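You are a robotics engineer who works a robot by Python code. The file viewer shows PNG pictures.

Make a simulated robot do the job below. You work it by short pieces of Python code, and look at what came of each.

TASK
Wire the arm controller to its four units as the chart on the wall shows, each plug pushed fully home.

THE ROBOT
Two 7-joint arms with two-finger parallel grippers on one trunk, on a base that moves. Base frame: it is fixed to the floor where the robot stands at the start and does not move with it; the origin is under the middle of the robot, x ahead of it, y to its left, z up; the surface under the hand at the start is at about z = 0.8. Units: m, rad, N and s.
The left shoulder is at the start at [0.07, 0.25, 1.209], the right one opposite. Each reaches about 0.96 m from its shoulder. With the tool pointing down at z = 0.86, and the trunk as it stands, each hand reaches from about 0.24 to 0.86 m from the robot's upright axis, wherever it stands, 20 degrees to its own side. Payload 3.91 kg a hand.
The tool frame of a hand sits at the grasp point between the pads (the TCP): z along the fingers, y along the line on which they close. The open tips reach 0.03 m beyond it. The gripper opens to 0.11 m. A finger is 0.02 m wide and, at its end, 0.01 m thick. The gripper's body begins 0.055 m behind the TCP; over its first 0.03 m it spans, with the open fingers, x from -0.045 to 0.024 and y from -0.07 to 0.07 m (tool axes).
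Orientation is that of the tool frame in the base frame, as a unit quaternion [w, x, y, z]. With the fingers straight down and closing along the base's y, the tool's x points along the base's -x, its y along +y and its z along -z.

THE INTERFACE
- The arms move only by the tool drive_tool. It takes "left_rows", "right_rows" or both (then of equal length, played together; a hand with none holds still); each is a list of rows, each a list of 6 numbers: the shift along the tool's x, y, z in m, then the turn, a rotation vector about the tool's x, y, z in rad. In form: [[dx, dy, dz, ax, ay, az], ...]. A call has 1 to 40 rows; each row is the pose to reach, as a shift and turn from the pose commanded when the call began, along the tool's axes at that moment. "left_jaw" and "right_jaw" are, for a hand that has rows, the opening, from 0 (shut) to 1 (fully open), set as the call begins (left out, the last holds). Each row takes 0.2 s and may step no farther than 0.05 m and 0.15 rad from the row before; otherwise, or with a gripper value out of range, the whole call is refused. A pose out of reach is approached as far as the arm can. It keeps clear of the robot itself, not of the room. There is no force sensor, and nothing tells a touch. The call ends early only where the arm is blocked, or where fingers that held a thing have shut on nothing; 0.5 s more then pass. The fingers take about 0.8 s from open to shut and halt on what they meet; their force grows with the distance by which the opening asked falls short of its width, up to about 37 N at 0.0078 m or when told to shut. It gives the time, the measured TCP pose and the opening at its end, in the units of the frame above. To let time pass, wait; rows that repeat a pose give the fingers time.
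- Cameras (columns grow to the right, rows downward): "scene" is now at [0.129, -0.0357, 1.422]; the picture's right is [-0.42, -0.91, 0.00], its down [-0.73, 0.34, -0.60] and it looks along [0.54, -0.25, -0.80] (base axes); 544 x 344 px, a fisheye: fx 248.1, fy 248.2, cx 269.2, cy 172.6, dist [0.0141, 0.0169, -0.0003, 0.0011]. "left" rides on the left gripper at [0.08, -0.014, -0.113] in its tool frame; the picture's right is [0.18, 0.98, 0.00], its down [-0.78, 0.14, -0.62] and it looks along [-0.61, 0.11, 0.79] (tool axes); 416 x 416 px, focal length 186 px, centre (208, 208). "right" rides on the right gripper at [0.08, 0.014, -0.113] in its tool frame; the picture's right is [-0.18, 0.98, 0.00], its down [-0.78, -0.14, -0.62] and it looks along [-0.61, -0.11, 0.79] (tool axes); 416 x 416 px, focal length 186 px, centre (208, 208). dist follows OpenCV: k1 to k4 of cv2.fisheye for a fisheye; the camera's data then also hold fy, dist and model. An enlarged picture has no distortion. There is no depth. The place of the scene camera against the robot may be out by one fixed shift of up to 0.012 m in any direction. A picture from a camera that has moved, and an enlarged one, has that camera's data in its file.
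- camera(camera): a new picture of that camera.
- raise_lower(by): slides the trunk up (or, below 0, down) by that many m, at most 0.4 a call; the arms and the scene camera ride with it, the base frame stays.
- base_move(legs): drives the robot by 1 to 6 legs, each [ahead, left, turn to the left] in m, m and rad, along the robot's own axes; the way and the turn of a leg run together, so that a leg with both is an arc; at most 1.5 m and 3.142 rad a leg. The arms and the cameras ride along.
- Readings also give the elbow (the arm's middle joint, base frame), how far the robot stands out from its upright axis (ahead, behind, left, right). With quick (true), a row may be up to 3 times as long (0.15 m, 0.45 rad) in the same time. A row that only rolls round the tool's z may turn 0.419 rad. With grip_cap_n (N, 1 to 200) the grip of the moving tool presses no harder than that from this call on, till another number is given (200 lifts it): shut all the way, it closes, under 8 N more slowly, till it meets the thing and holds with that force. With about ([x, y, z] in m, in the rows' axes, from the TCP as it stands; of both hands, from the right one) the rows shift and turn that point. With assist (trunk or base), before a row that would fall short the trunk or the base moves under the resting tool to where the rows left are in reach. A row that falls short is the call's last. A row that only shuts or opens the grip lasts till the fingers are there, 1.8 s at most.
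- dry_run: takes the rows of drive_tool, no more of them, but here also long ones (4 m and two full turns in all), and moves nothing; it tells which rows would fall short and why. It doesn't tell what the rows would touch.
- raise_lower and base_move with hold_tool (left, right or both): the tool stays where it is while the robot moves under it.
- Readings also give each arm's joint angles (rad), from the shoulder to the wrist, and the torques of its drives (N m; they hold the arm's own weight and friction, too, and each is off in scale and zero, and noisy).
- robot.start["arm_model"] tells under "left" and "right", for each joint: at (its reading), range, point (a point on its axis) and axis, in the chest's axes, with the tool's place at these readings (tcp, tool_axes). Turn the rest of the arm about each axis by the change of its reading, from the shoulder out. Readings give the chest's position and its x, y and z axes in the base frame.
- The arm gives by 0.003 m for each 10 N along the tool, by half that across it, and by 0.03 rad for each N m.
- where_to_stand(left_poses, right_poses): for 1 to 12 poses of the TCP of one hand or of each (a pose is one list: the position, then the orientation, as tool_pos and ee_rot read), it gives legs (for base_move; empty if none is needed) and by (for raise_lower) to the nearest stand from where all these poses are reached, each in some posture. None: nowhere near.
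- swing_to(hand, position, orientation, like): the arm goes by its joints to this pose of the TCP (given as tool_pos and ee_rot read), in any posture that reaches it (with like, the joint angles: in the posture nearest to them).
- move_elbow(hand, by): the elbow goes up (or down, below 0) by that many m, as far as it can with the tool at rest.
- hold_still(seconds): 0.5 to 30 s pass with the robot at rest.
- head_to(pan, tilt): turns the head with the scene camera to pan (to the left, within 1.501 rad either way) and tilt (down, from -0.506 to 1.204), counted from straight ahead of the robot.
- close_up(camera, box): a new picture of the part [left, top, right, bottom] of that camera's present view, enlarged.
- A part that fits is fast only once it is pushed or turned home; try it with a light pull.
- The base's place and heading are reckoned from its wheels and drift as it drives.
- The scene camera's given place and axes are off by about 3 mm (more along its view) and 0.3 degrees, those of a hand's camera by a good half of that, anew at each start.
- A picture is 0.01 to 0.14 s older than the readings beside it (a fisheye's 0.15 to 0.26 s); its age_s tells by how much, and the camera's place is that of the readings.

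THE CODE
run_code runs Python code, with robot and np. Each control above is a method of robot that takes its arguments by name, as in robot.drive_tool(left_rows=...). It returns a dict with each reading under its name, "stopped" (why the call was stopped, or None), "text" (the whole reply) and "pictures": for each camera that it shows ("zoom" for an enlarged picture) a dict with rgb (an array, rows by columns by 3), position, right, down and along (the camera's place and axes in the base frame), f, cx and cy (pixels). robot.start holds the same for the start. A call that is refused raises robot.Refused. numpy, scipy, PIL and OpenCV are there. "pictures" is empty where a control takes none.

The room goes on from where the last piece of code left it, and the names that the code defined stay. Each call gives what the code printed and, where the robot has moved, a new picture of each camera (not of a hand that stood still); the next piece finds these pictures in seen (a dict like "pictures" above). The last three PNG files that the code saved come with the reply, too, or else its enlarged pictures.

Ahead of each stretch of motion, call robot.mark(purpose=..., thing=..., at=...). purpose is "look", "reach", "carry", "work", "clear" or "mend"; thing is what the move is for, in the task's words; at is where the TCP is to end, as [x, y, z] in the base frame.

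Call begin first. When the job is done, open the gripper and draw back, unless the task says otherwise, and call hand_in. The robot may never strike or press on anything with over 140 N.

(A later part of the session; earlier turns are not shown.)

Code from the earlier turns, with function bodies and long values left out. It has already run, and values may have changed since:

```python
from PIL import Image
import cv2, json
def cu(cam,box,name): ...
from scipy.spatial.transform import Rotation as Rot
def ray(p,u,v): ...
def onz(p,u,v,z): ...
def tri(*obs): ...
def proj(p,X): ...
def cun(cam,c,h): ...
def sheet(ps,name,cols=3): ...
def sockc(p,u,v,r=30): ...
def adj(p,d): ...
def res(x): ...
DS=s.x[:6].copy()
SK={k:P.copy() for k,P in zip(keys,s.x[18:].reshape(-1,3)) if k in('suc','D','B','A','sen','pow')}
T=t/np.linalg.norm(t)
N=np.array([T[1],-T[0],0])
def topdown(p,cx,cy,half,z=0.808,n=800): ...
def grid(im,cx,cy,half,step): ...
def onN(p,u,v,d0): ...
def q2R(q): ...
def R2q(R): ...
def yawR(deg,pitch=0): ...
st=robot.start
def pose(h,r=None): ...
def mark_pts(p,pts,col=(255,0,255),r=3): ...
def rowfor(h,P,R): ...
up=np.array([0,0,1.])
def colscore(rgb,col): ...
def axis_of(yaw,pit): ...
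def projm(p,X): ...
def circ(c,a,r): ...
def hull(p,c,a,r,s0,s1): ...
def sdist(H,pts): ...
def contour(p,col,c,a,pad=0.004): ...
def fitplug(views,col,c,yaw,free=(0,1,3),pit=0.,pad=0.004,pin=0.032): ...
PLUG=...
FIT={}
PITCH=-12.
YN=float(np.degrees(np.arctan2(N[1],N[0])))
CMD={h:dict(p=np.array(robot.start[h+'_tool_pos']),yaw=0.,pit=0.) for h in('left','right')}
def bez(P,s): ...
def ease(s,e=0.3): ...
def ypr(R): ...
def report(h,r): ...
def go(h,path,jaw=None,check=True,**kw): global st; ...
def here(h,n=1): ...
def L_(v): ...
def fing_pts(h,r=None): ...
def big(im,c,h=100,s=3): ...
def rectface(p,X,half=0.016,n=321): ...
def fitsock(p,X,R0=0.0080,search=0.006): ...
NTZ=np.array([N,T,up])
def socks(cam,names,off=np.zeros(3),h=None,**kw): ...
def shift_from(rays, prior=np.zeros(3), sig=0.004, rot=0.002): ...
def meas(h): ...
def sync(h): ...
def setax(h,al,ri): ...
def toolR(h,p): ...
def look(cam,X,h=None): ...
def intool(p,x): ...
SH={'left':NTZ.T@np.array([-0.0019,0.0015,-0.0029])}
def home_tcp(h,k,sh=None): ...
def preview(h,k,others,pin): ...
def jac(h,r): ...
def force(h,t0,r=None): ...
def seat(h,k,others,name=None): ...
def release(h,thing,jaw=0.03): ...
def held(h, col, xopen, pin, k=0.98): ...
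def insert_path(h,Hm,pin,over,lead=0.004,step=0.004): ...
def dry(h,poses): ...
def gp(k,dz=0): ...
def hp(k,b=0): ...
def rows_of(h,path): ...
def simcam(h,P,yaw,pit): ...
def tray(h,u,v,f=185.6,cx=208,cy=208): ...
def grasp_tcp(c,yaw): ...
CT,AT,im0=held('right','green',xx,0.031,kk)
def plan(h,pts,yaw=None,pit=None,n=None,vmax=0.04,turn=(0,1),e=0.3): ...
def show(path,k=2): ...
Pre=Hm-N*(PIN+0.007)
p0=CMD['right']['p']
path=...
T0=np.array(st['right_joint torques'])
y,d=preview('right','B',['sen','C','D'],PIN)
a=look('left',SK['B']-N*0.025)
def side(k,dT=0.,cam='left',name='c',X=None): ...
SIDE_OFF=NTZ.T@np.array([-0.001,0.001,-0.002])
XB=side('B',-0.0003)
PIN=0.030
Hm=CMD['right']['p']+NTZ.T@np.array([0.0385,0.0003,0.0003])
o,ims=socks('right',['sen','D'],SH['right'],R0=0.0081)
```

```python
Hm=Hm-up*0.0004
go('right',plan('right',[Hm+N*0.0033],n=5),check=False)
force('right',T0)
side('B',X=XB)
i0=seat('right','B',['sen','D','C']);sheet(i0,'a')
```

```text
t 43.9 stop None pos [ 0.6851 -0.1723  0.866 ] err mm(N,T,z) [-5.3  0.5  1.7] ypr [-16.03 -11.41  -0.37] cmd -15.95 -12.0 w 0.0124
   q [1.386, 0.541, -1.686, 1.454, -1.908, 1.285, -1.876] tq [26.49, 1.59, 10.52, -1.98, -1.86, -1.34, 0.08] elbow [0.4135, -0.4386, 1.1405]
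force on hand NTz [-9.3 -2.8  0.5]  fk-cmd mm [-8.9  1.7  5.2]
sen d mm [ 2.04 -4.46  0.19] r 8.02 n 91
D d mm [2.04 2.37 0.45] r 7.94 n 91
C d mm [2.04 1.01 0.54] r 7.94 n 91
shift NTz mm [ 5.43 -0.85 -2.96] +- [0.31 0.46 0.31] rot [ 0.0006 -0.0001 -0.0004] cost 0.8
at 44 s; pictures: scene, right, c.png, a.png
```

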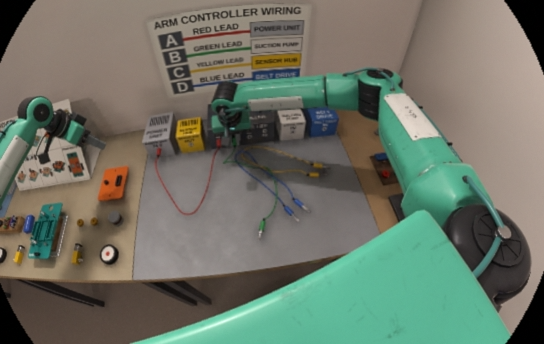

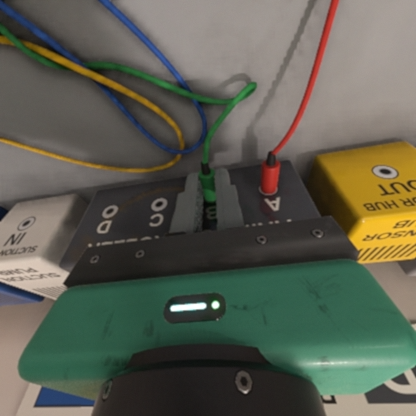

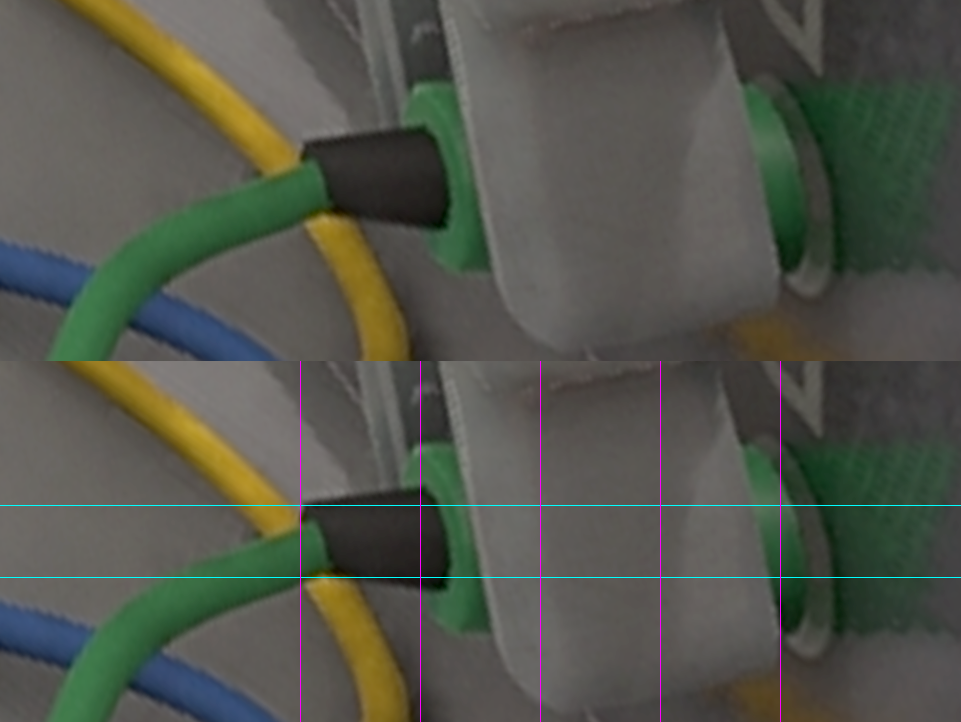

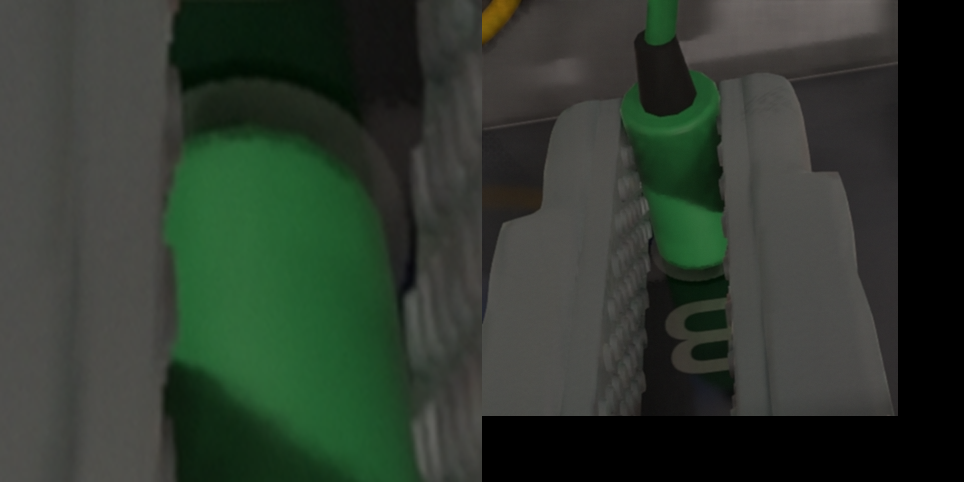

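```python
go('right',plan('right',[Hm+N*0.0063-up*0.0003],n=2),check=False)
force('right',T0)
side('B',X=XB)
i0=seat('right','B',['sen','D','C']);sheet(i0,'a')
```

```text
t 44.5 stop None pos [ 0.6868 -0.1721  0.8656] err mm(N,T,z) [-6.7  1.2  1.6] ypr [-16.03 -11.3   -0.38] cmd -15.95 -12.0 w 0.0124
   q [1.386, 0.538, -1.686, 1.443, -1.902, 1.285, -1.883] tq [26.96, 1.68, 11.29, -3.57, -2.39, -1.68, -0.08] elbow [0.4161, -0.4403, 1.1396]
force on hand NTz [-13.   -3.5   1.4]  fk-cmd mm [-10.5   1.1   5.3]
sen d mm [ 2.04 -5.98  1.14] r 7.93 n 91
D d mm [2.04 3.45 1.35] r 7.87 n 91
C d mm [2.04 1.62 1.45] r 7.87 n 91
shift NTz mm [ 6.63 -0.93 -3.3 ] +- [0.31 0.46 0.31] rot [ 0.0006 -0.     -0.0002] cost 1.2
at 45 s; pictures: scene, c.png, a.png
```

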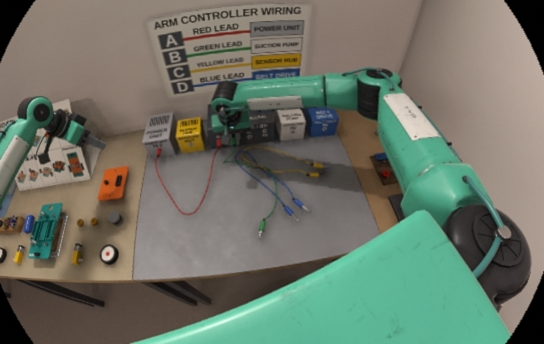

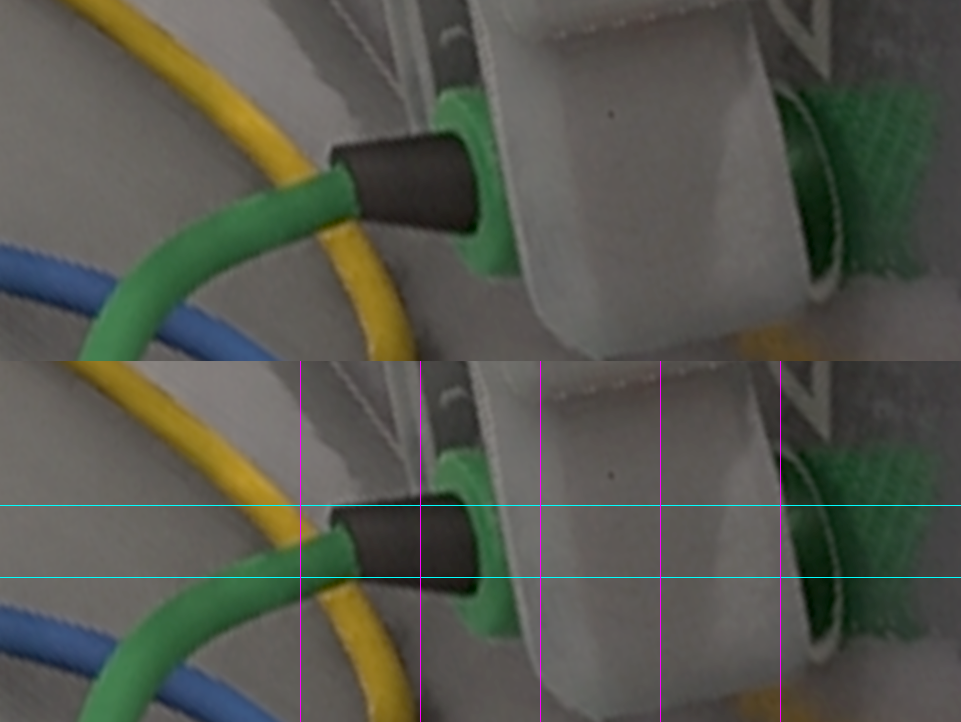

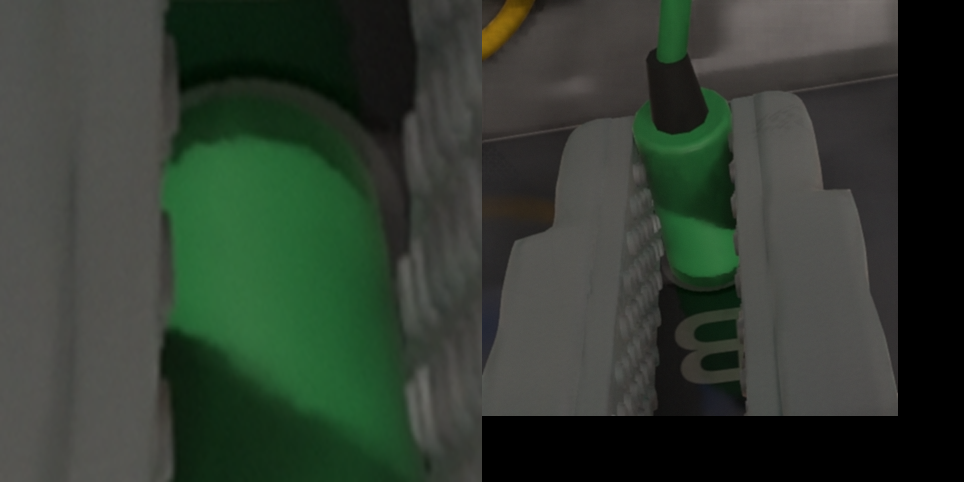

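```python
robot.mark(purpose='work',thing='light pull on green plug in socket B',at=L_(Hm))
go('right',plan('right',[Hm-N*0.0013-up*0.0003],n=2),check=False)
force('right',T0)
i1=seat('right','B',['sen','D','C']);sheet([i0[0],i1[0]],'a')
def survey(ks,name='b'):
    ims=[]
    for k in ks:
        b=adj(look('scene',FIT[k][:3]),DS);x,im=fitplug([b],PLUG[k][0],FIT[k][:3],np.degrees(FIT[k][3]),pad=0.006,pin=.03);print('   moved',np.round((x[:3]-FIT[k][:3])*1000,1));NOW[k]=x
        ims.append(big(im[0],proj(b,x[:3]),150,1))
    sheet(ims,name,5)
def overview(name='c'):
    W=adj(cun('scene',(262,178),80),DS);Image.fromarray(grid(topdown(W,0.55,-0.22,0.3,n=900),0.55,-0.22,0.3,0.1)).save(name+'.png')
NOW={}
survey(['G2','B1','B2','Y1','Y2']);overview()
```

```text
t 45.2 stop None pos [ 0.6864 -0.1721  0.8651] err mm(N,T,z) [0.5 1.1 1.1] ypr [-15.91 -12.11  -0.4 ] cmd -15.95 -12.0 w 0.0124
   q [1.386, 0.545, -1.688, 1.464, -1.922, 1.281, -1.864] tq [23.44, -0.6, 9.23, 2.42, 0.36, -0.6, -0.02] elbow [0.4154, -0.4389, 1.1418]
force on hand NTz [ 2.5 -2.5 -0.8]  fk-cmd mm [-2.6 -0.3  4.8]
sen d mm [ 2.04  1.68 -5.25] r 8.39 n 91
D d mm [ 2.04 -3.68 -5.55] r 8.36 n 91
C d mm [ 2.04 -2.36 -5.34] r 8.35 n 91
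shift NTz mm [-0.56 -0.96 -2.84] +- [0.31 0.47 0.31] rot [-0.0002 -0.      0.0006] cost 0.3
green c [ 0.3947 -0.14    0.8085] yaw 142.7 pit 0.0 r 0.0070 L 0.0276 med 0.16
   moved [-0.5 -1.4  0. ]
blue c [ 0.4071 -0.2278  0.8079] yaw 193.5 pit 0.0 r 0.0070 L 0.0276 med 0.11
   moved [ 0.4 -0.2  0. ]
blue c [ 0.416  -0.2652  0.8082] yaw 199.7 pit 0.0 r 0.0070 L 0.0276 med 0.11
   moved [0.1 1.4 0. ]
yellow c [ 0.4839 -0.3582  0.8085] yaw 244.7 pit 0.0 r 0.0070 L 0.0276 med 0.26
   moved [4.5 5.8 0. ]
yellow c [ 0.51   -0.3894  0.8089] yaw 230.8 pit 0.0 r 0.0070 L 0.0276 med 0.21
   moved [ 0.2 -0.   0. ]
at 45 s; pictures: scene, a.png, b.png, c.png
```

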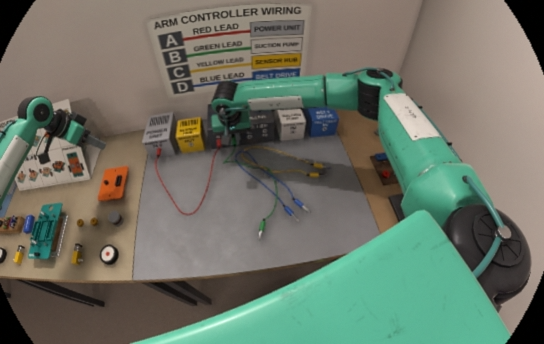

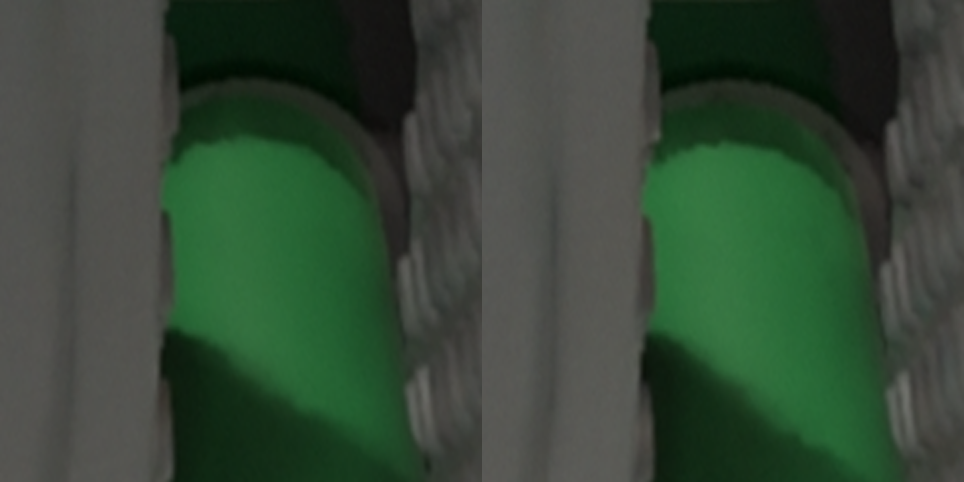

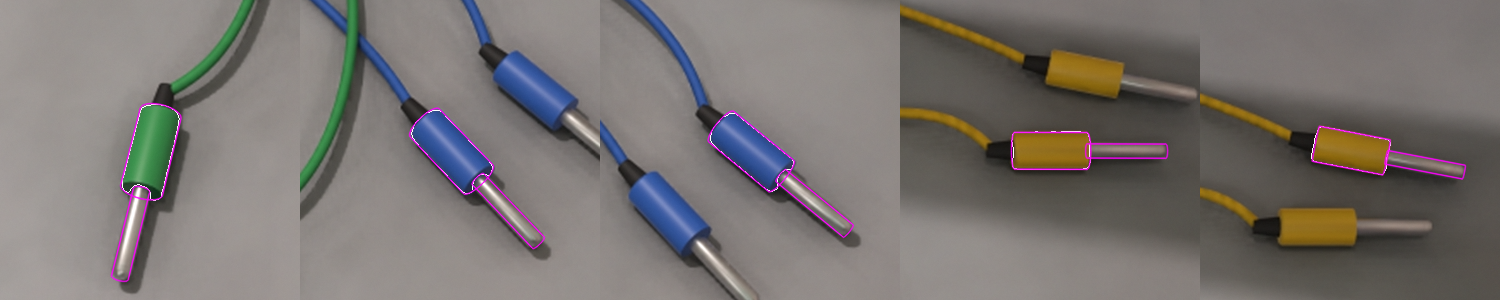

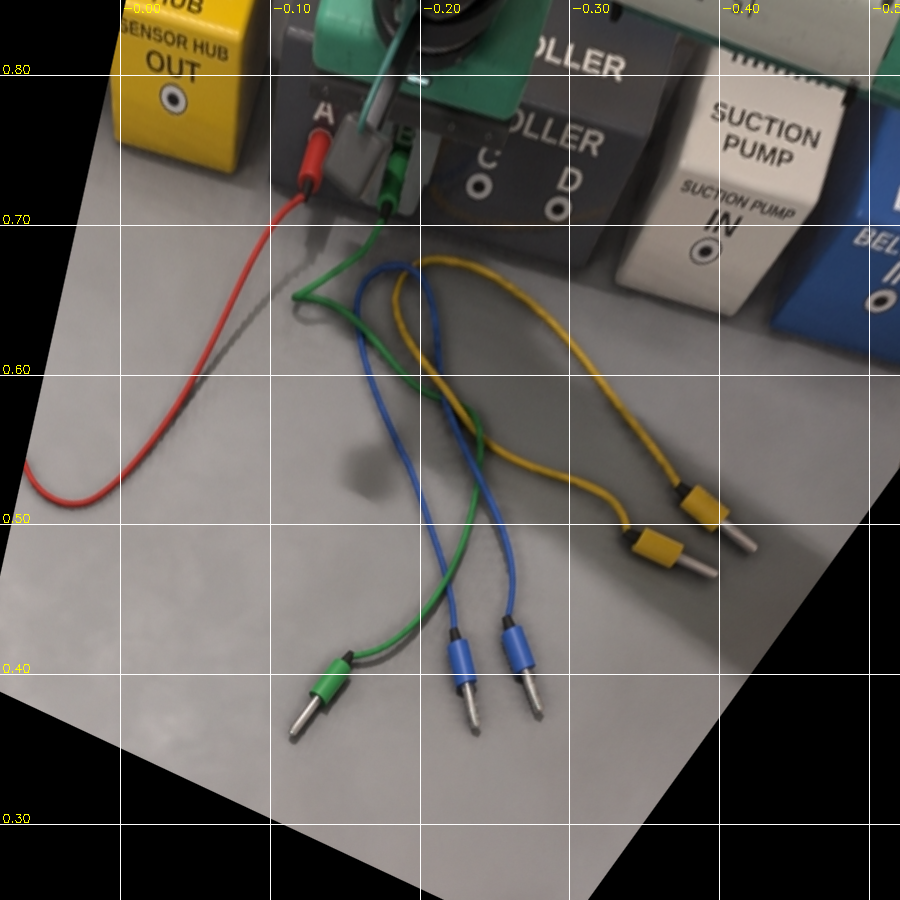

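```python
release('right','green plug in socket B')
SHT=NTZ.T@np.array([0.002,-0.0015,-0.0012])
def reach(k,thing,mid=None,turn=(.1,.93),dz=0.003):
    yw=np.degrees(NOW[k][3]);yw=yw-360 if yw>30 else yw
    G=grasp_tcp(NOW[k][:3]+SHT,yw);G[2]=0.8312
    robot.mark(purpose='reach',thing=thing,at=L_(G))
    p0=CMD['right']['p'];E=G+up*dz
    path=plan('right',[p0+up*0.03,p0+up*0.08]+(mid or [])+[E+up*0.12,E+up*0.06,E],yw,turn=turn,e=0.2)
    show(path);go('right',path);return G
def atplug(k,others):
    rays=[];ims=[]
    for j in others+[k]:
        cc=look('right',NOW[j][:3],40 if j!=k else 35);xx,im=fitplug([cc],PLUG[j][0],NOW[j][:3]-up*.003,np.degrees(NOW[j][3]),free=(0,1,2,3),pad=.006,pin=.03);rays.append((cc['position'],xx[:3],NOW[j][:3]));ims+=im
    intool(cc,xx)
    sh=shift_from(rays,SHT)[:3];print('resected plug in tool',np.round(cc['R'].inv().apply(NOW[k][:3]+sh-cc['tcp'])*1000,2))
    kk=np.linalg.norm(NOW[k][:3]+sh+up*0.0005-cc['position'])/np.linalg.norm(xx[:3]-cc['position']);print('kk',kk)
    b=adj(look('scene',NOW[k][:3]),DS);sheet(ims+[big(b['rgb'],proj(b,NOW[k][:3]),s=2)],'a',4)
    return cc,xx,kk
G=reach('Y2','yellow lead, first plug')
cc,xx,kk=atplug('Y2',['Y1'])
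```

```text
t 46.1 stop None pos [ 0.6846 -0.1706  0.8665] err mm(N,T,z) [-1.7  2.   2.5] ypr [-16.07 -12.04   0.08] cmd -15.95 -12.0 w 0.0304
   q [1.384, 0.548, -1.686, 1.473, -1.923, 1.274, -1.859] tq [23.06, 1.52, 9.42, 0.6, -0.17, -0.16, 0.05] elbow [0.4132, -0.4397, 1.1392]
[[   0.685   -0.174    0.877    0.706    0.021  -16.073]
 [   0.668   -0.195    0.905    0.696   -0.004  -28.671]
 [   0.639   -0.232    0.92     0.678   -0.047  -45.325]
 [   0.608   -0.27     0.925    0.659   -0.092  -61.979]
 [   0.578   -0.308    0.923    0.64    -0.137  -78.633]
 [   0.548   -0.345    0.912    0.622   -0.181  -95.287]
 [   0.523   -0.377    0.885    0.607   -0.218 -111.941]
 [   0.516   -0.386    0.848    0.602   -0.23  -127.463]
 [   0.516   -0.386    0.834    0.602   -0.23  -129.158]]
t 50.2 stop None pos [ 0.515  -0.3856  0.8364] err mm(N,T,z) [-0.8  0.7  2.2] ypr [-128.87  -11.92   -0.1 ] cmd -129.16 -12.0 w 0.0304
   q [1.225, 1.058, -1.613, 1.796, -1.843, 1.485, -0.11] tq [16.8, 5.35, 8.54, 2.01, -0.12, 0.05, 0.03] elbow [0.2716, -0.5889, 1.1383]
yellow c [ 0.4827 -0.359   0.8026] yaw 244.2 pit 0.0 r 0.0070 L 0.0276 med 0.12
yellow c [ 0.5108 -0.3905  0.805 ] yaw 230.3 pit 0.0 r 0.0070 L 0.0276 med 0.08
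   plug in tool mm [ 0.12 -1.11 29.82] axis [-0.9779 -0.0171  0.2082]
shift NTz mm [ 2.32  1.35 -1.2 ] +- [0.55 0.61 0.81] rot [0.0002 0.0003 0.0005] cost 0.8
resected plug in tool [ 1.99 -0.76 26.72]
kk 0.9761483032768077
at 50 s; pictures: scene, right, a.png
```

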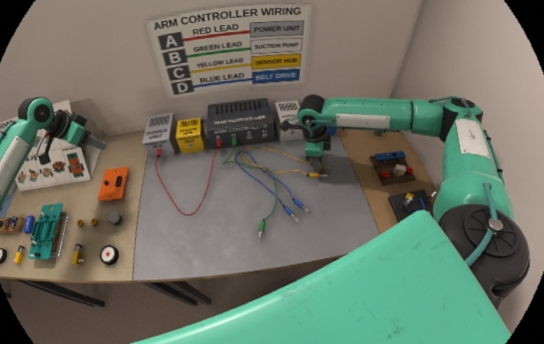

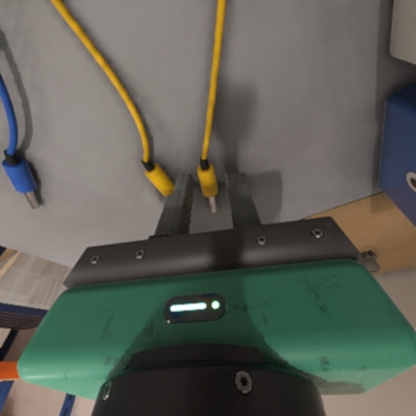

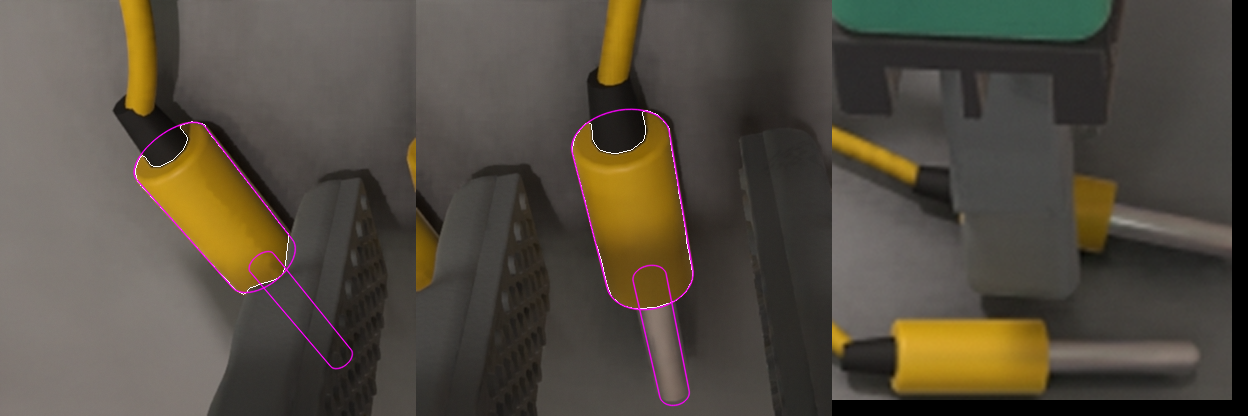

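```python
def settle_grip(k,cc,xx,kk,tgt=(-0.0019,0,0.0244)):
    global CT,AT
    X=cc['position']+(xx[:3]-cc['position'])*kk
    dy=(np.degrees(xx[3])-ypr(cc['R'])[0]+180)%360-180
    G=X-(Rot.from_euler('z',dy,degrees=True)*cc['R']).apply(tgt);print('move mm',np.round((G-CMD['right']['p'])*1000,1),dy)
    assert G[2]>0.8285
    go('right',plan('right',[G],CMD['right']['yaw']+dy,n=2),check=False)
    c=look('right',X,35);x2,im=fitplug([c],PLUG[k][0],xx[:3],np.degrees(xx[3]),free=(0,1,2,3),pin=.03);intool(c,x2)
    go('right',here('right'),jaw=0,check=False)
    assert 0.011<st['right_gripper_width']<0.015
    CT,AT,im0=held('right',PLUG[k][0],x2,0.03,kk)
    b=adj(look('scene',NOW[k][:3]),DS);sheet(im+[im0,big(b['rgb'],proj(b,NOW[k][:3]),s=2)],'a')
settle_grip('Y2',cc,xx,kk)
SH['right']=NTZ.T@np.array([0.001,-0.001,-0.002])
Hm=home_tcp('right','sen');Pre=Hm-N*(PIN+0.007)
p0=CMD['right']['p']
def ntz(*a): return NTZ.T@np.array(a)
path=plan('right',[p0+up*0.10,ntz(.50,-.17,.98),ntz(.46,.02,1.02),ntz(.53,.13,.98),Pre-N*0.05+up*0.005,Pre],YN,turn=(.06,.75),e=0.2,n=24)
show(path)
```

```text
move mm [ 1.7  3.1 -2.7] -1.023141920848957
t 50.9 stop None pos [ 0.5162 -0.3813  0.8331] err mm(N,T,z) [-1.5  1.7  1.6] ypr [-129.88  -11.92   -0.25] cmd -130.18 -12.0 w 0.0304
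   q [1.222, 1.045, -1.611, 1.785, -1.841, 1.485, -0.093] tq [16.02, 5.3, 8.6, 1.7, -0.24, 0.02, 0.11] elbow [0.2758, -0.5874, 1.1366]
yellow c [ 0.5101 -0.3908  0.8051] yaw 230.2 pit 0.0 r 0.0070 L 0.0276 med 0.08
   plug in tool mm [-4.51 -0.62 27.95] axis [-0.978  -0.0002  0.2088]
t 51.5 stop None pos [ 0.516  -0.3813  0.8332] err mm(N,T,z) [-1.7  1.7  1.7] ypr [-130.4   -12.03   -0.25] cmd -130.18 -12.0 w 0.0126
   q [1.222, 1.045, -1.609, 1.784, -1.838, 1.485, -0.086] tq [16.46, 4.69, 8.44, 1.73, -0.11, 0.08, 0.05] elbow [0.275, -0.5862, 1.1365]
yellow c [ 0.5105 -0.3905  0.8051] yaw -130.2 pit 0.0 r 0.0070 L 0.0276 med 0.53
   plug in tool mm [-2.02 -0.04 24.42] axis [-0.978   0.001   0.2088]
[[   0.517   -0.383    0.844    0.602   -0.226 -129.384]
 [   0.509   -0.373    0.88     0.592   -0.219 -116.425]
 [   0.492   -0.336    0.924    0.566   -0.188 -101.264]
 [   0.481   -0.284    0.953    0.54    -0.141  -86.104]
 [   0.48    -0.225    0.969    0.524   -0.084  -70.943]
 [   0.493   -0.165    0.974    0.519   -0.023  -55.782]
 [   0.518   -0.109    0.967    0.528    0.037  -40.622]
 [   0.554   -0.064    0.948    0.551    0.091  -25.461]
 [   0.599   -0.033    0.919    0.585    0.133  -15.949]
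 [   0.646   -0.018    0.887    0.626    0.16   -15.949]
 [   0.679   -0.018    0.868    0.658    0.169  -15.949]
 [   0.691   -0.02     0.865    0.67     0.17   -15.949]]
at 52 s; pictures: scene, right, a.png
```

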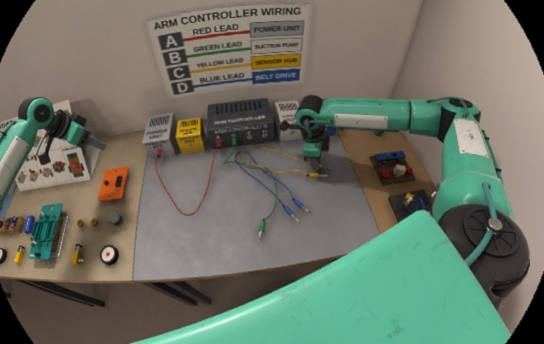

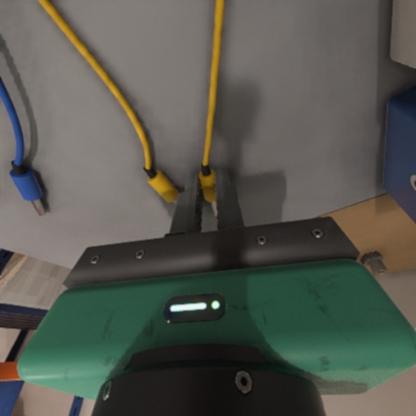

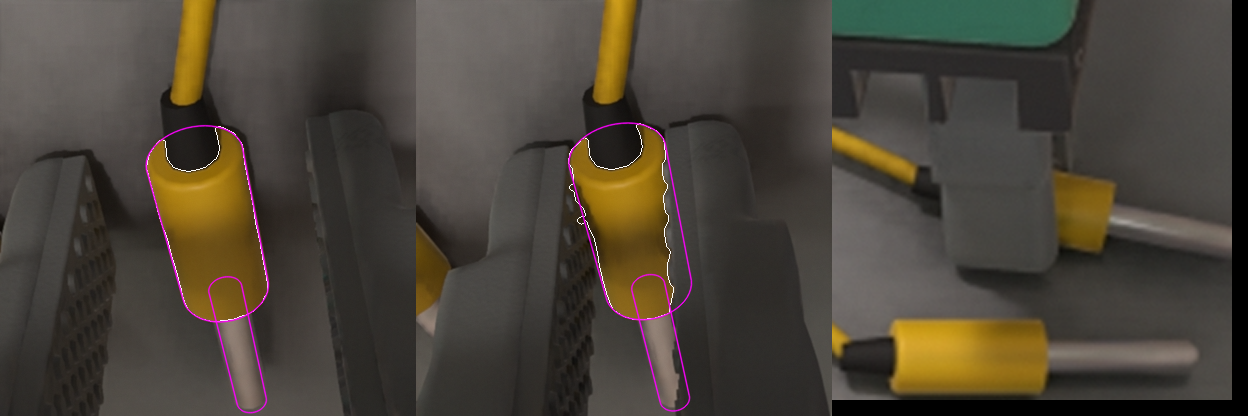

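```python
robot.mark(purpose='carry',thing='yellow lead plug to sensor hub socket',at=L_(Pre))
go('right',path)
T0=np.array(st['right_joint torques'])
y,d=preview('right','sen',['C','D'],PIN)
SIDE_OFF=NTZ.T@np.array([-0.001,0.003,-0.002])
XB=side('sen')
```

```text
t 56.7 stop None pos [ 0.6898 -0.0176  0.8667] err mm(N,T,z) [-2.4  2.3  2.2] ypr [-15.95 -11.82   0.03] cmd -15.95 -12.0 w 0.0125
   q [1.372, 0.216, -1.67, 1.264, -1.927, 1.335, -1.747] tq [25.44, -0.35, 8.48, 0.59, -0.3, -0.18, 0.1] elbow [0.4553, -0.3177, 1.1277]
C d mm [ 1.    0.26 -2.04] r 8.15 n 91
D d mm [ 1.    0.21 -1.99] r 8.16 n 91
sen d mm [ 1.   -1.9  -2.42] r 8.19 n 41
shift NTz mm [ 2.4  -1.94 -3.43] +- [0.54 0.42 0.5 ] rot [ 0.001  -0.0003 -0.0004] cost 0.8
socket - tip (N,T,z) mm [ 8.52 -0.99 -1.14] axis NTz [ 1.      0.0023 -0.0058]
side sock [-1.    2.41 -1.44] 91
at 57 s; pictures: scene, right, a.png, b.png, c.png
```

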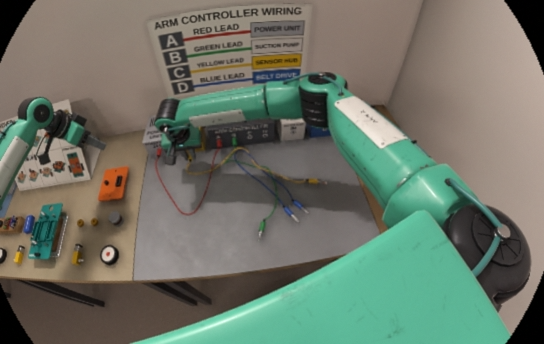

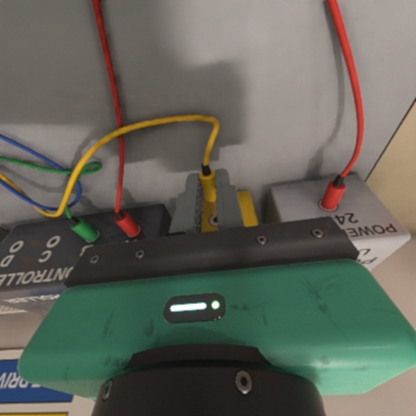

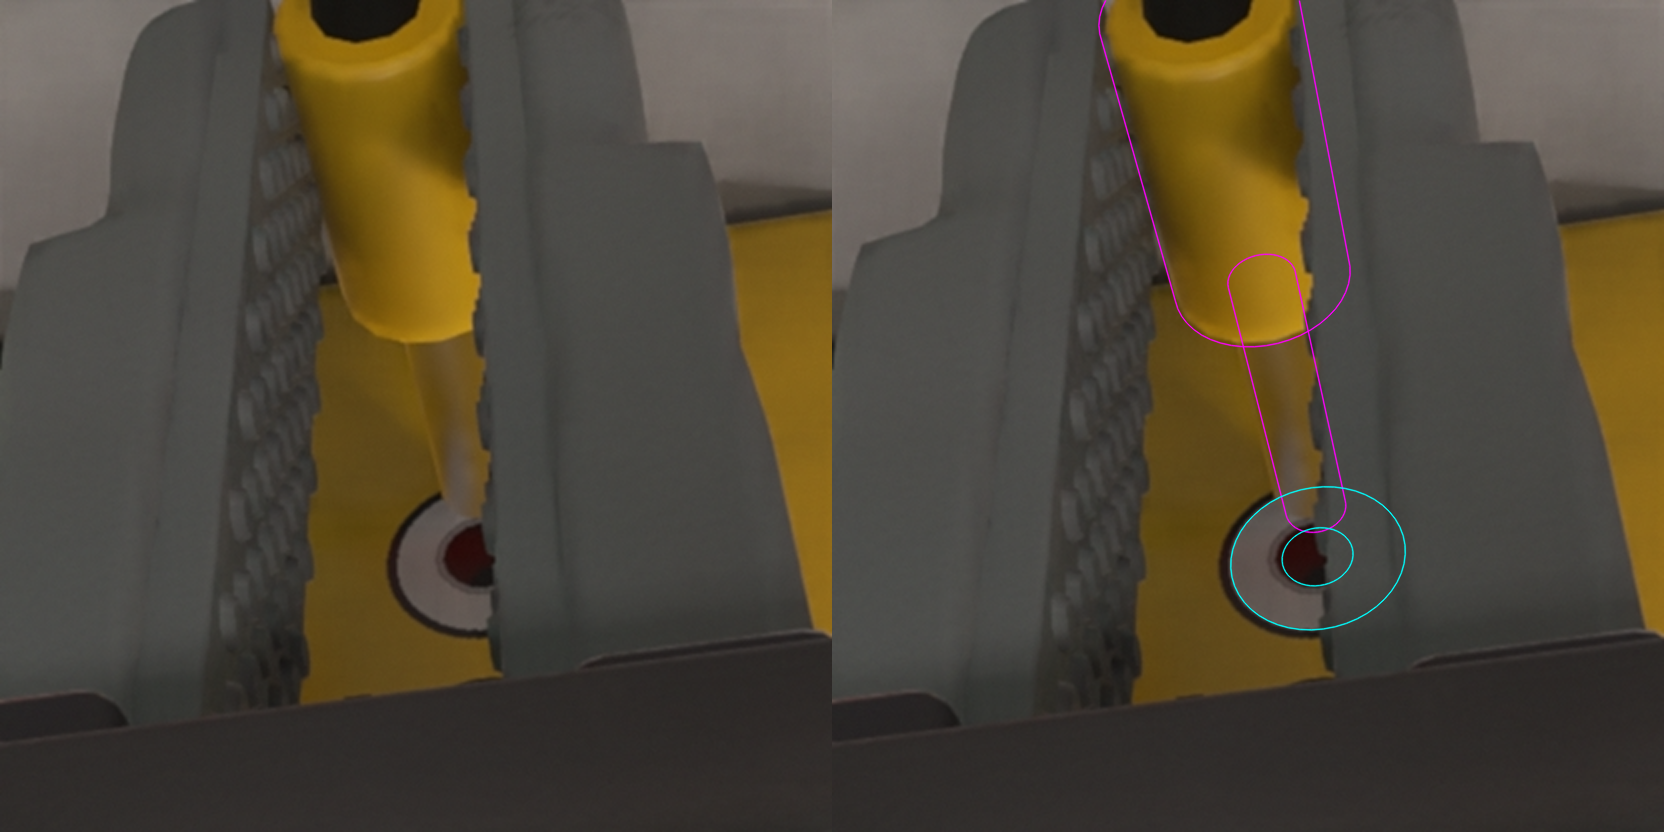

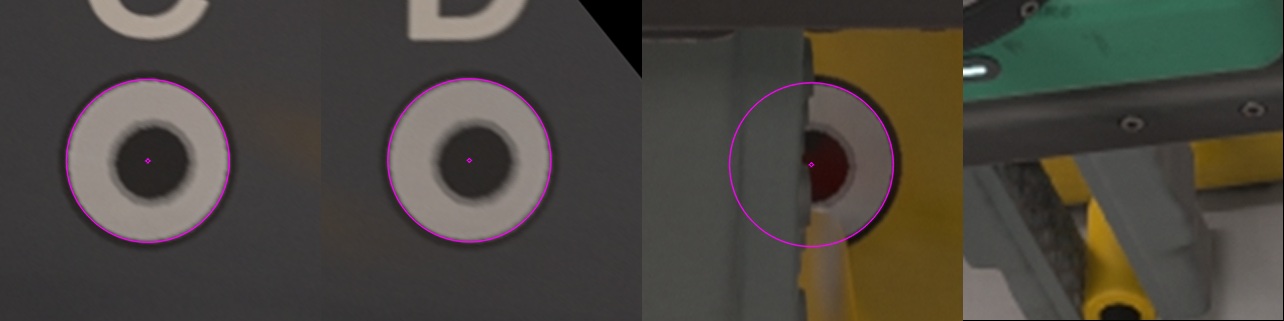

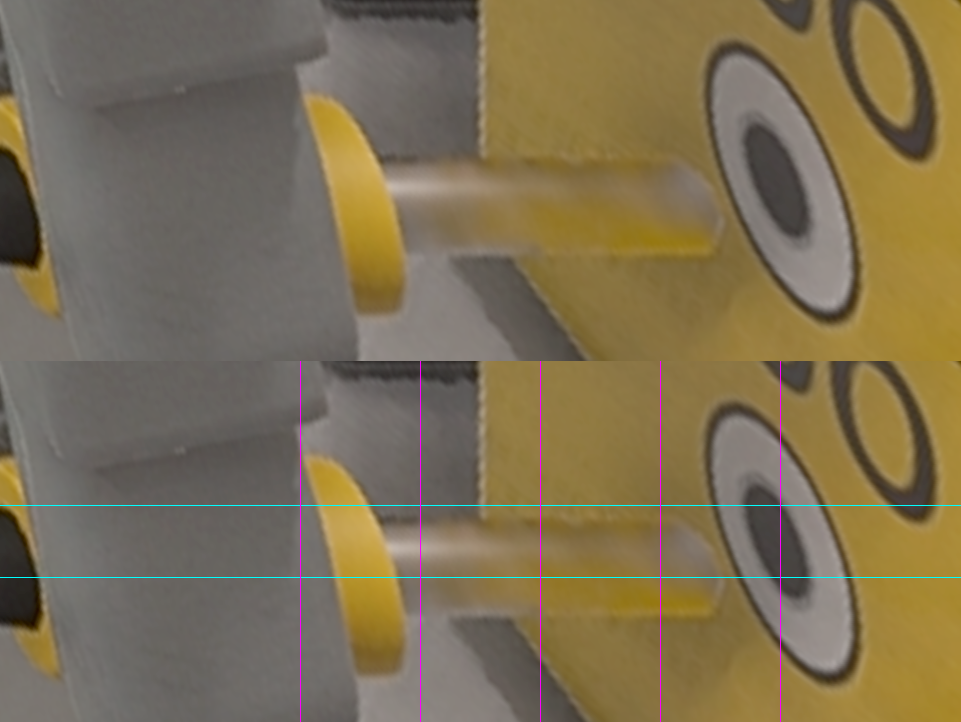

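```python
Hm=CMD['right']['p']+ntz(0.0361,-0.0011,0.0010);SH['right']=ntz(0.001,-0.002,-0.0023)
robot.mark(purpose='work',thing='push yellow plug home in sensor hub',at=L_(Hm))
go('right',insert_path('right',Hm,PIN,-0.02,lead=0.005,step=0.005),check=False)
F=force('right',T0)
side('sen',X=XB,name='b')
if F@N>-8:
    go('right',plan('right',[Hm+N*0.0058],n=6))
    force('right',T0)
    side('sen',X=XB)
    i0=seat('right','sen',['sen','C']);sheet(i0,'a')
```

```text
t 57.9 stop None pos [ 0.7054 -0.0221  0.8682] err mm(N,T,z) [-2.2  3.3  2.7] ypr [-15.84 -11.93   0.04] cmd -15.95 -12.0 w 0.0125
   q [1.374, 0.208, -1.665, 1.21, -1.916, 1.323, -1.792] tq [24.11, 0.16, 7.61, -0.31, -0.45, -0.13, 0.05] elbow [0.4563, -0.3125, 1.1306]
force on hand NTz [-1.6  0.2  2.8]  fk-cmd mm [-4.7  1.4  4.7]
t 59.5 stop None pos [ 0.7255 -0.0283  0.8679] err mm(N,T,z) [-7.   2.9  2.4] ypr [-15.82 -11.36  -0.04] cmd -15.95 -12.0 w 0.0125
   q [1.374, 0.182, -1.656, 1.11, -1.89, 1.312, -1.871] tq [28.25, 3.9, 8.35, -4.74, -2.56, -1.18, 0.02] elbow [0.4603, -0.3027, 1.1288]
force on hand NTz [-13.5  -1.2   3.3]  fk-cmd mm [-8.8  2.4  7.2]
sen d mm [ 2.  -1.7  1.7] r 7.90 n 32
C d mm [ 2.   -2.38  2.95] r 8.20 n 18
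shift NTz mm [ 3.48 -1.87  0.2 ] +- [2.85 0.5  2.81] rot [ 0.      0.0001 -0.    ] cost 0.4
at 59 s; pictures: scene, right, b.png, c.png, a.png
```

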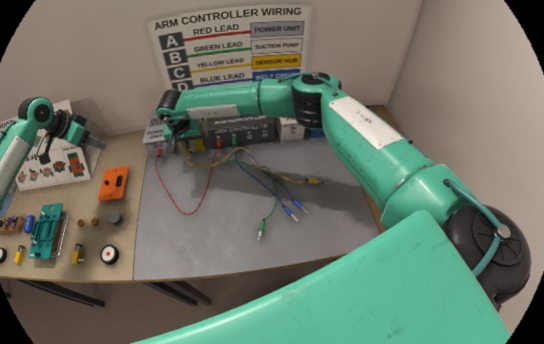

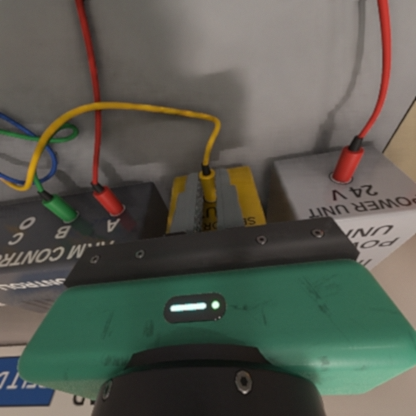

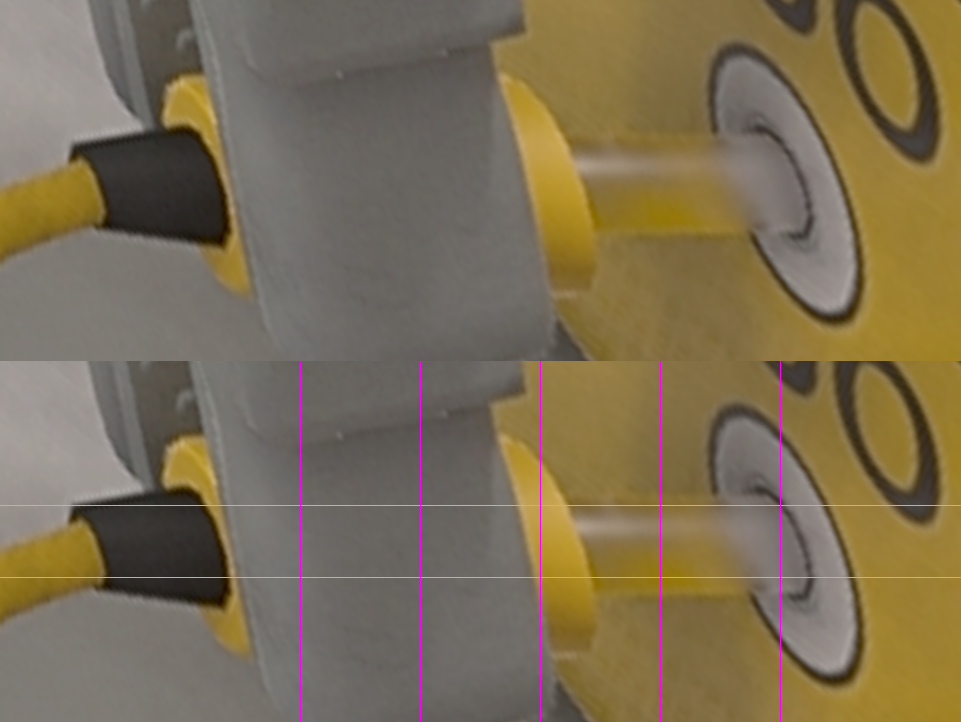

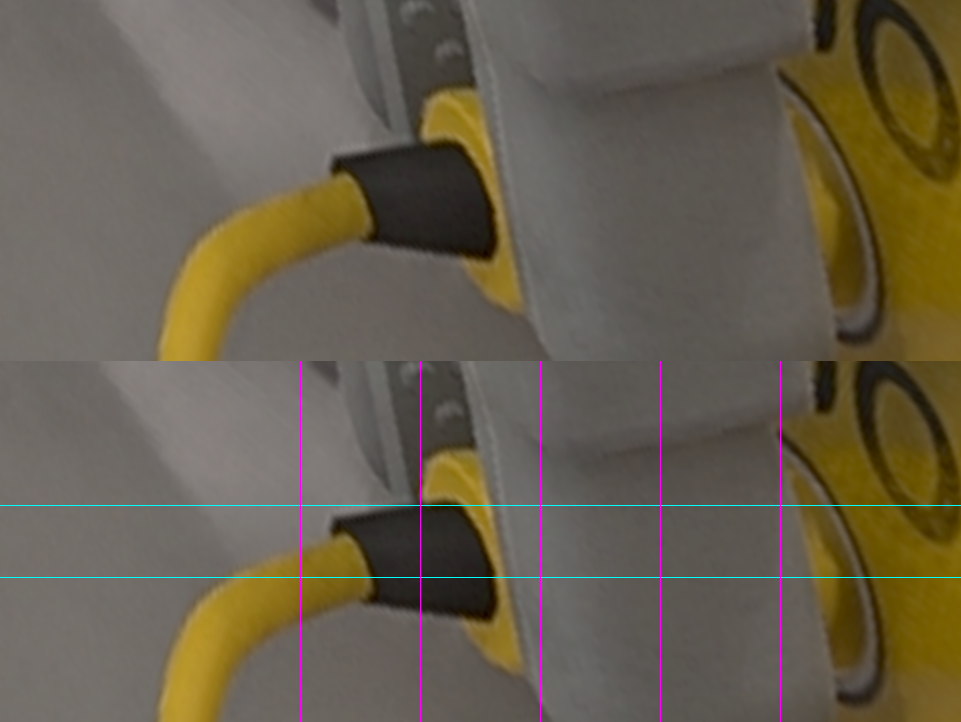

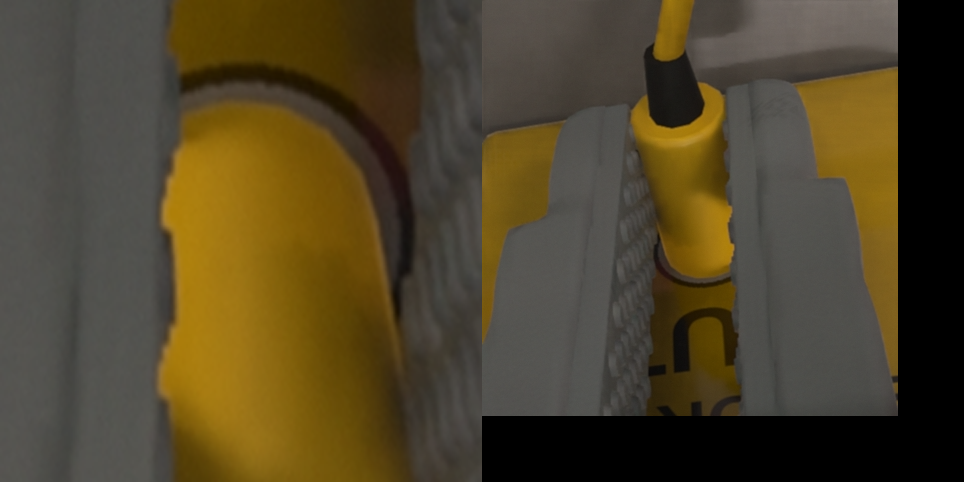

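```python
robot.mark(purpose='work',thing='light pull on yellow plug in sensor hub',at=L_(Hm))
go('right',plan('right',[Hm-N*0.0018],n=2),check=False)
force('right',T0)
i1=seat('right','sen',['sen']);sheet([i0[0],i1[0]],'a')
def survey(ks,name='b'):
    ims=[]
    for k in ks:
        b=adj(look('scene',NOW[k][:3]),DS);x,im=fitplug([b],PLUG[k][0],NOW[k][:3],np.degrees(NOW[k][3]),pad=0.008,pin=.03);print('   moved',np.round((x[:3]-NOW[k][:3])*1000,1));NOW[k]=x
        ims.append(big(im[0],proj(b,x[:3]),150,1))
    sheet(ims,name,5)
survey(['G2','B1','B2','Y1']);overview()
```

```text
t 60.0 stop None pos [ 0.7252 -0.0284  0.8675] err mm(N,T,z) [0.3 2.7 2. ] ypr [-15.74 -11.92   0.14] cmd -15.95 -12.0 w 0.0125
   q [1.375, 0.19, -1.66, 1.136, -1.902, 1.309, -1.852] tq [23.95, 0.82, 6.74, 0.79, 0.08, 0.36, 0.13] elbow [0.4627, -0.3042, 1.1315]
force on hand NTz [1.7 2.1 2. ]  fk-cmd mm [-4.9  2.8  5.1]
sen d mm [ 2.   -2.55 -4.93] r 8.18 n 35
shift NTz mm [ 0.15 -2.35 -3.14] +- [2.89 0.51 2.78] rot [-0.     -0.0001  0.    ] cost 0.0
green c [ 0.3949 -0.139   0.8085] yaw 141.5 pit 0.0 r 0.0070 L 0.0276 med 0.17
   moved [0.2 1.1 0. ]
blue c [ 0.4068 -0.2255  0.8079] yaw 193.3 pit 0.0 r 0.0070 L 0.0276 med 0.12
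   moved [-0.4  2.3  0. ]
blue c [ 0.4151 -0.2612  0.8082] yaw 200.2 pit 0.0 r 0.0070 L 0.0276 med 0.11
   moved [-0.9  4.   0. ]
yellow c [ 0.4675 -0.3439  0.8085] yaw 233.7 pit 0.0 r 0.0070 L 0.0276 med 0.27
   moved [-16.4  14.3   0. ]
at 60 s; pictures: scene, a.png, b.png, c.png
```

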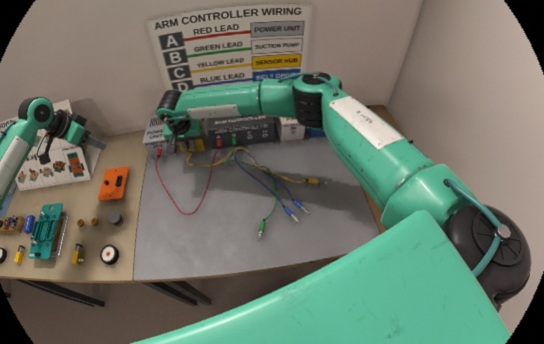

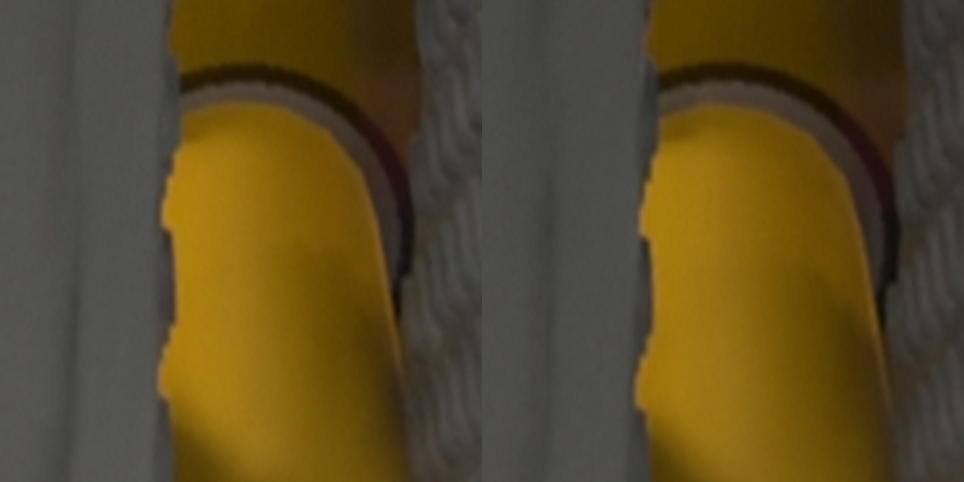

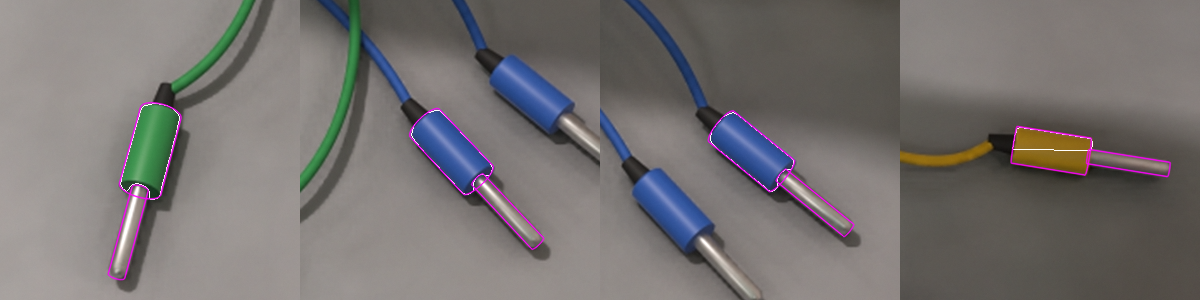

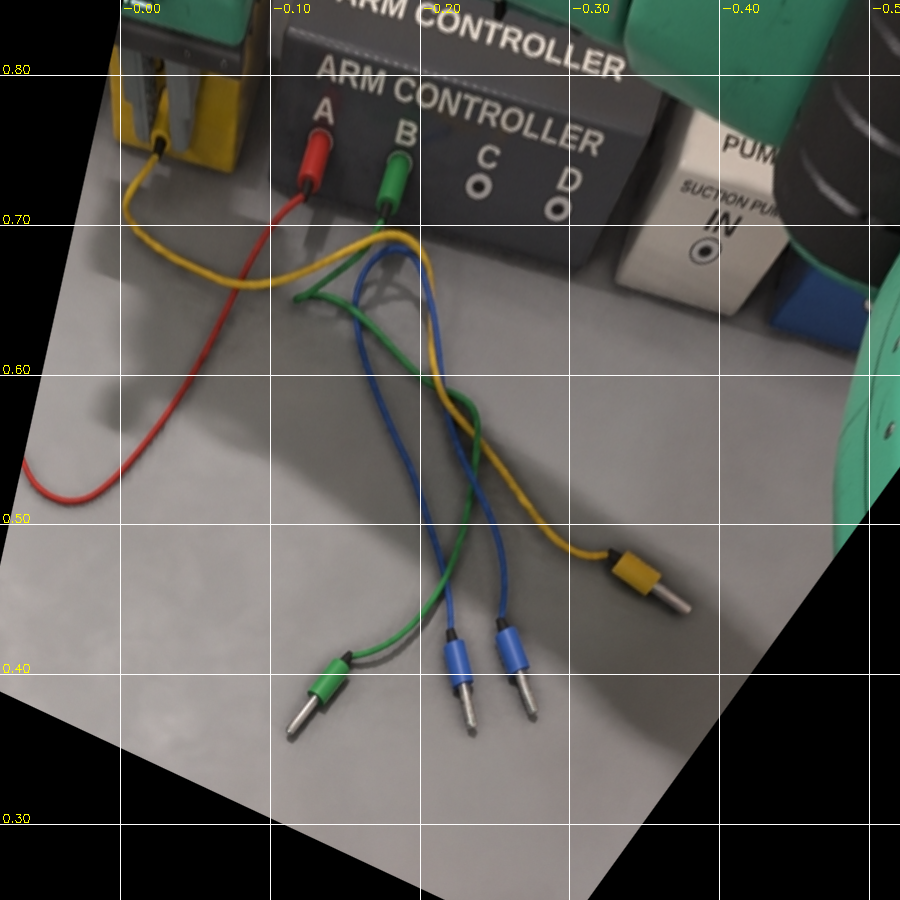

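```python
release('right','yellow plug in sensor hub')
SHT=ntz(0.0027,0.0015,-0.0012)
G=reach('Y1','yellow lead, second plug',mid=[ntz(.60,.0,.97)])
cc,xx,kk=atplug('Y1',['B2','B1'])
```

```text
t 60.6 stop None pos [ 0.7226 -0.0291  0.8675] err mm(N,T,z) [-2.   1.3  2. ] ypr [-15.73 -12.05   0.04] cmd -15.95 -12.0 w 0.0295
   q [1.375, 0.194, -1.662, 1.145, -1.906, 1.309, -1.847] tq [25.34, -0.68, 8.5, 0.33, -0.15, -0.03, 0.08] elbow [0.4587, -0.3076, 1.1295]
[[   0.722   -0.033    0.884    0.703    0.167  -16.07 ]
 [   0.693   -0.063    0.918    0.683    0.13   -28.348]
 [   0.649   -0.111    0.936    0.655    0.072  -44.58 ]
 [   0.605   -0.162    0.942    0.627    0.01   -60.812]
 [   0.563   -0.215    0.941    0.6     -0.052  -77.044]
 [   0.523   -0.268    0.93     0.576   -0.114  -93.276]
 [   0.488   -0.318    0.901    0.556   -0.171 -109.508]
 [   0.475   -0.338    0.853    0.549   -0.194 -124.637]
 [   0.474   -0.338    0.834    0.549   -0.195 -126.29 ]]
t 64.7 stop None pos [ 0.4734 -0.3368  0.8366] err mm(N,T,z) [-1.2  0.9  2.4] ypr [-126.3   -12.07   -0.06] cmd -126.29 -12.0 w 0.0295
   q [1.21, 1.04, -1.634, 1.955, -1.887, 1.508, 0.026] tq [16.04, 5.04, 8.29, 2.16, -0.01, 0.21, 0.05] elbow [0.2725, -0.5858, 1.1335]
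blue c [ 0.4114 -0.262   0.8037] yaw 200.5 pit 0.0 r 0.0070 L 0.0276 med 0.10
blue c [ 0.4038 -0.2256  0.8042] yaw 193.5 pit 0.0 r 0.0070 L 0.0276 med 0.08
yellow c [ 0.4671 -0.3454  0.8058] yaw 234.1 pit 0.0 r 0.0070 L 0.0276 med 0.08
   plug in tool mm [-4.01 -1.56 29.92] axis [-0.9777  0.0051  0.21  ]
shift NTz mm [ 0.35 -0.63 -1.3 ] +- [0.36 0.38 0.35] rot [-0.0011 -0.0008 -0.0017] cost 1.7
resected plug in tool [-3.31 -1.49 28.34]
kk 0.9877307114055038
at 65 s; pictures: scene, right, a.png
```

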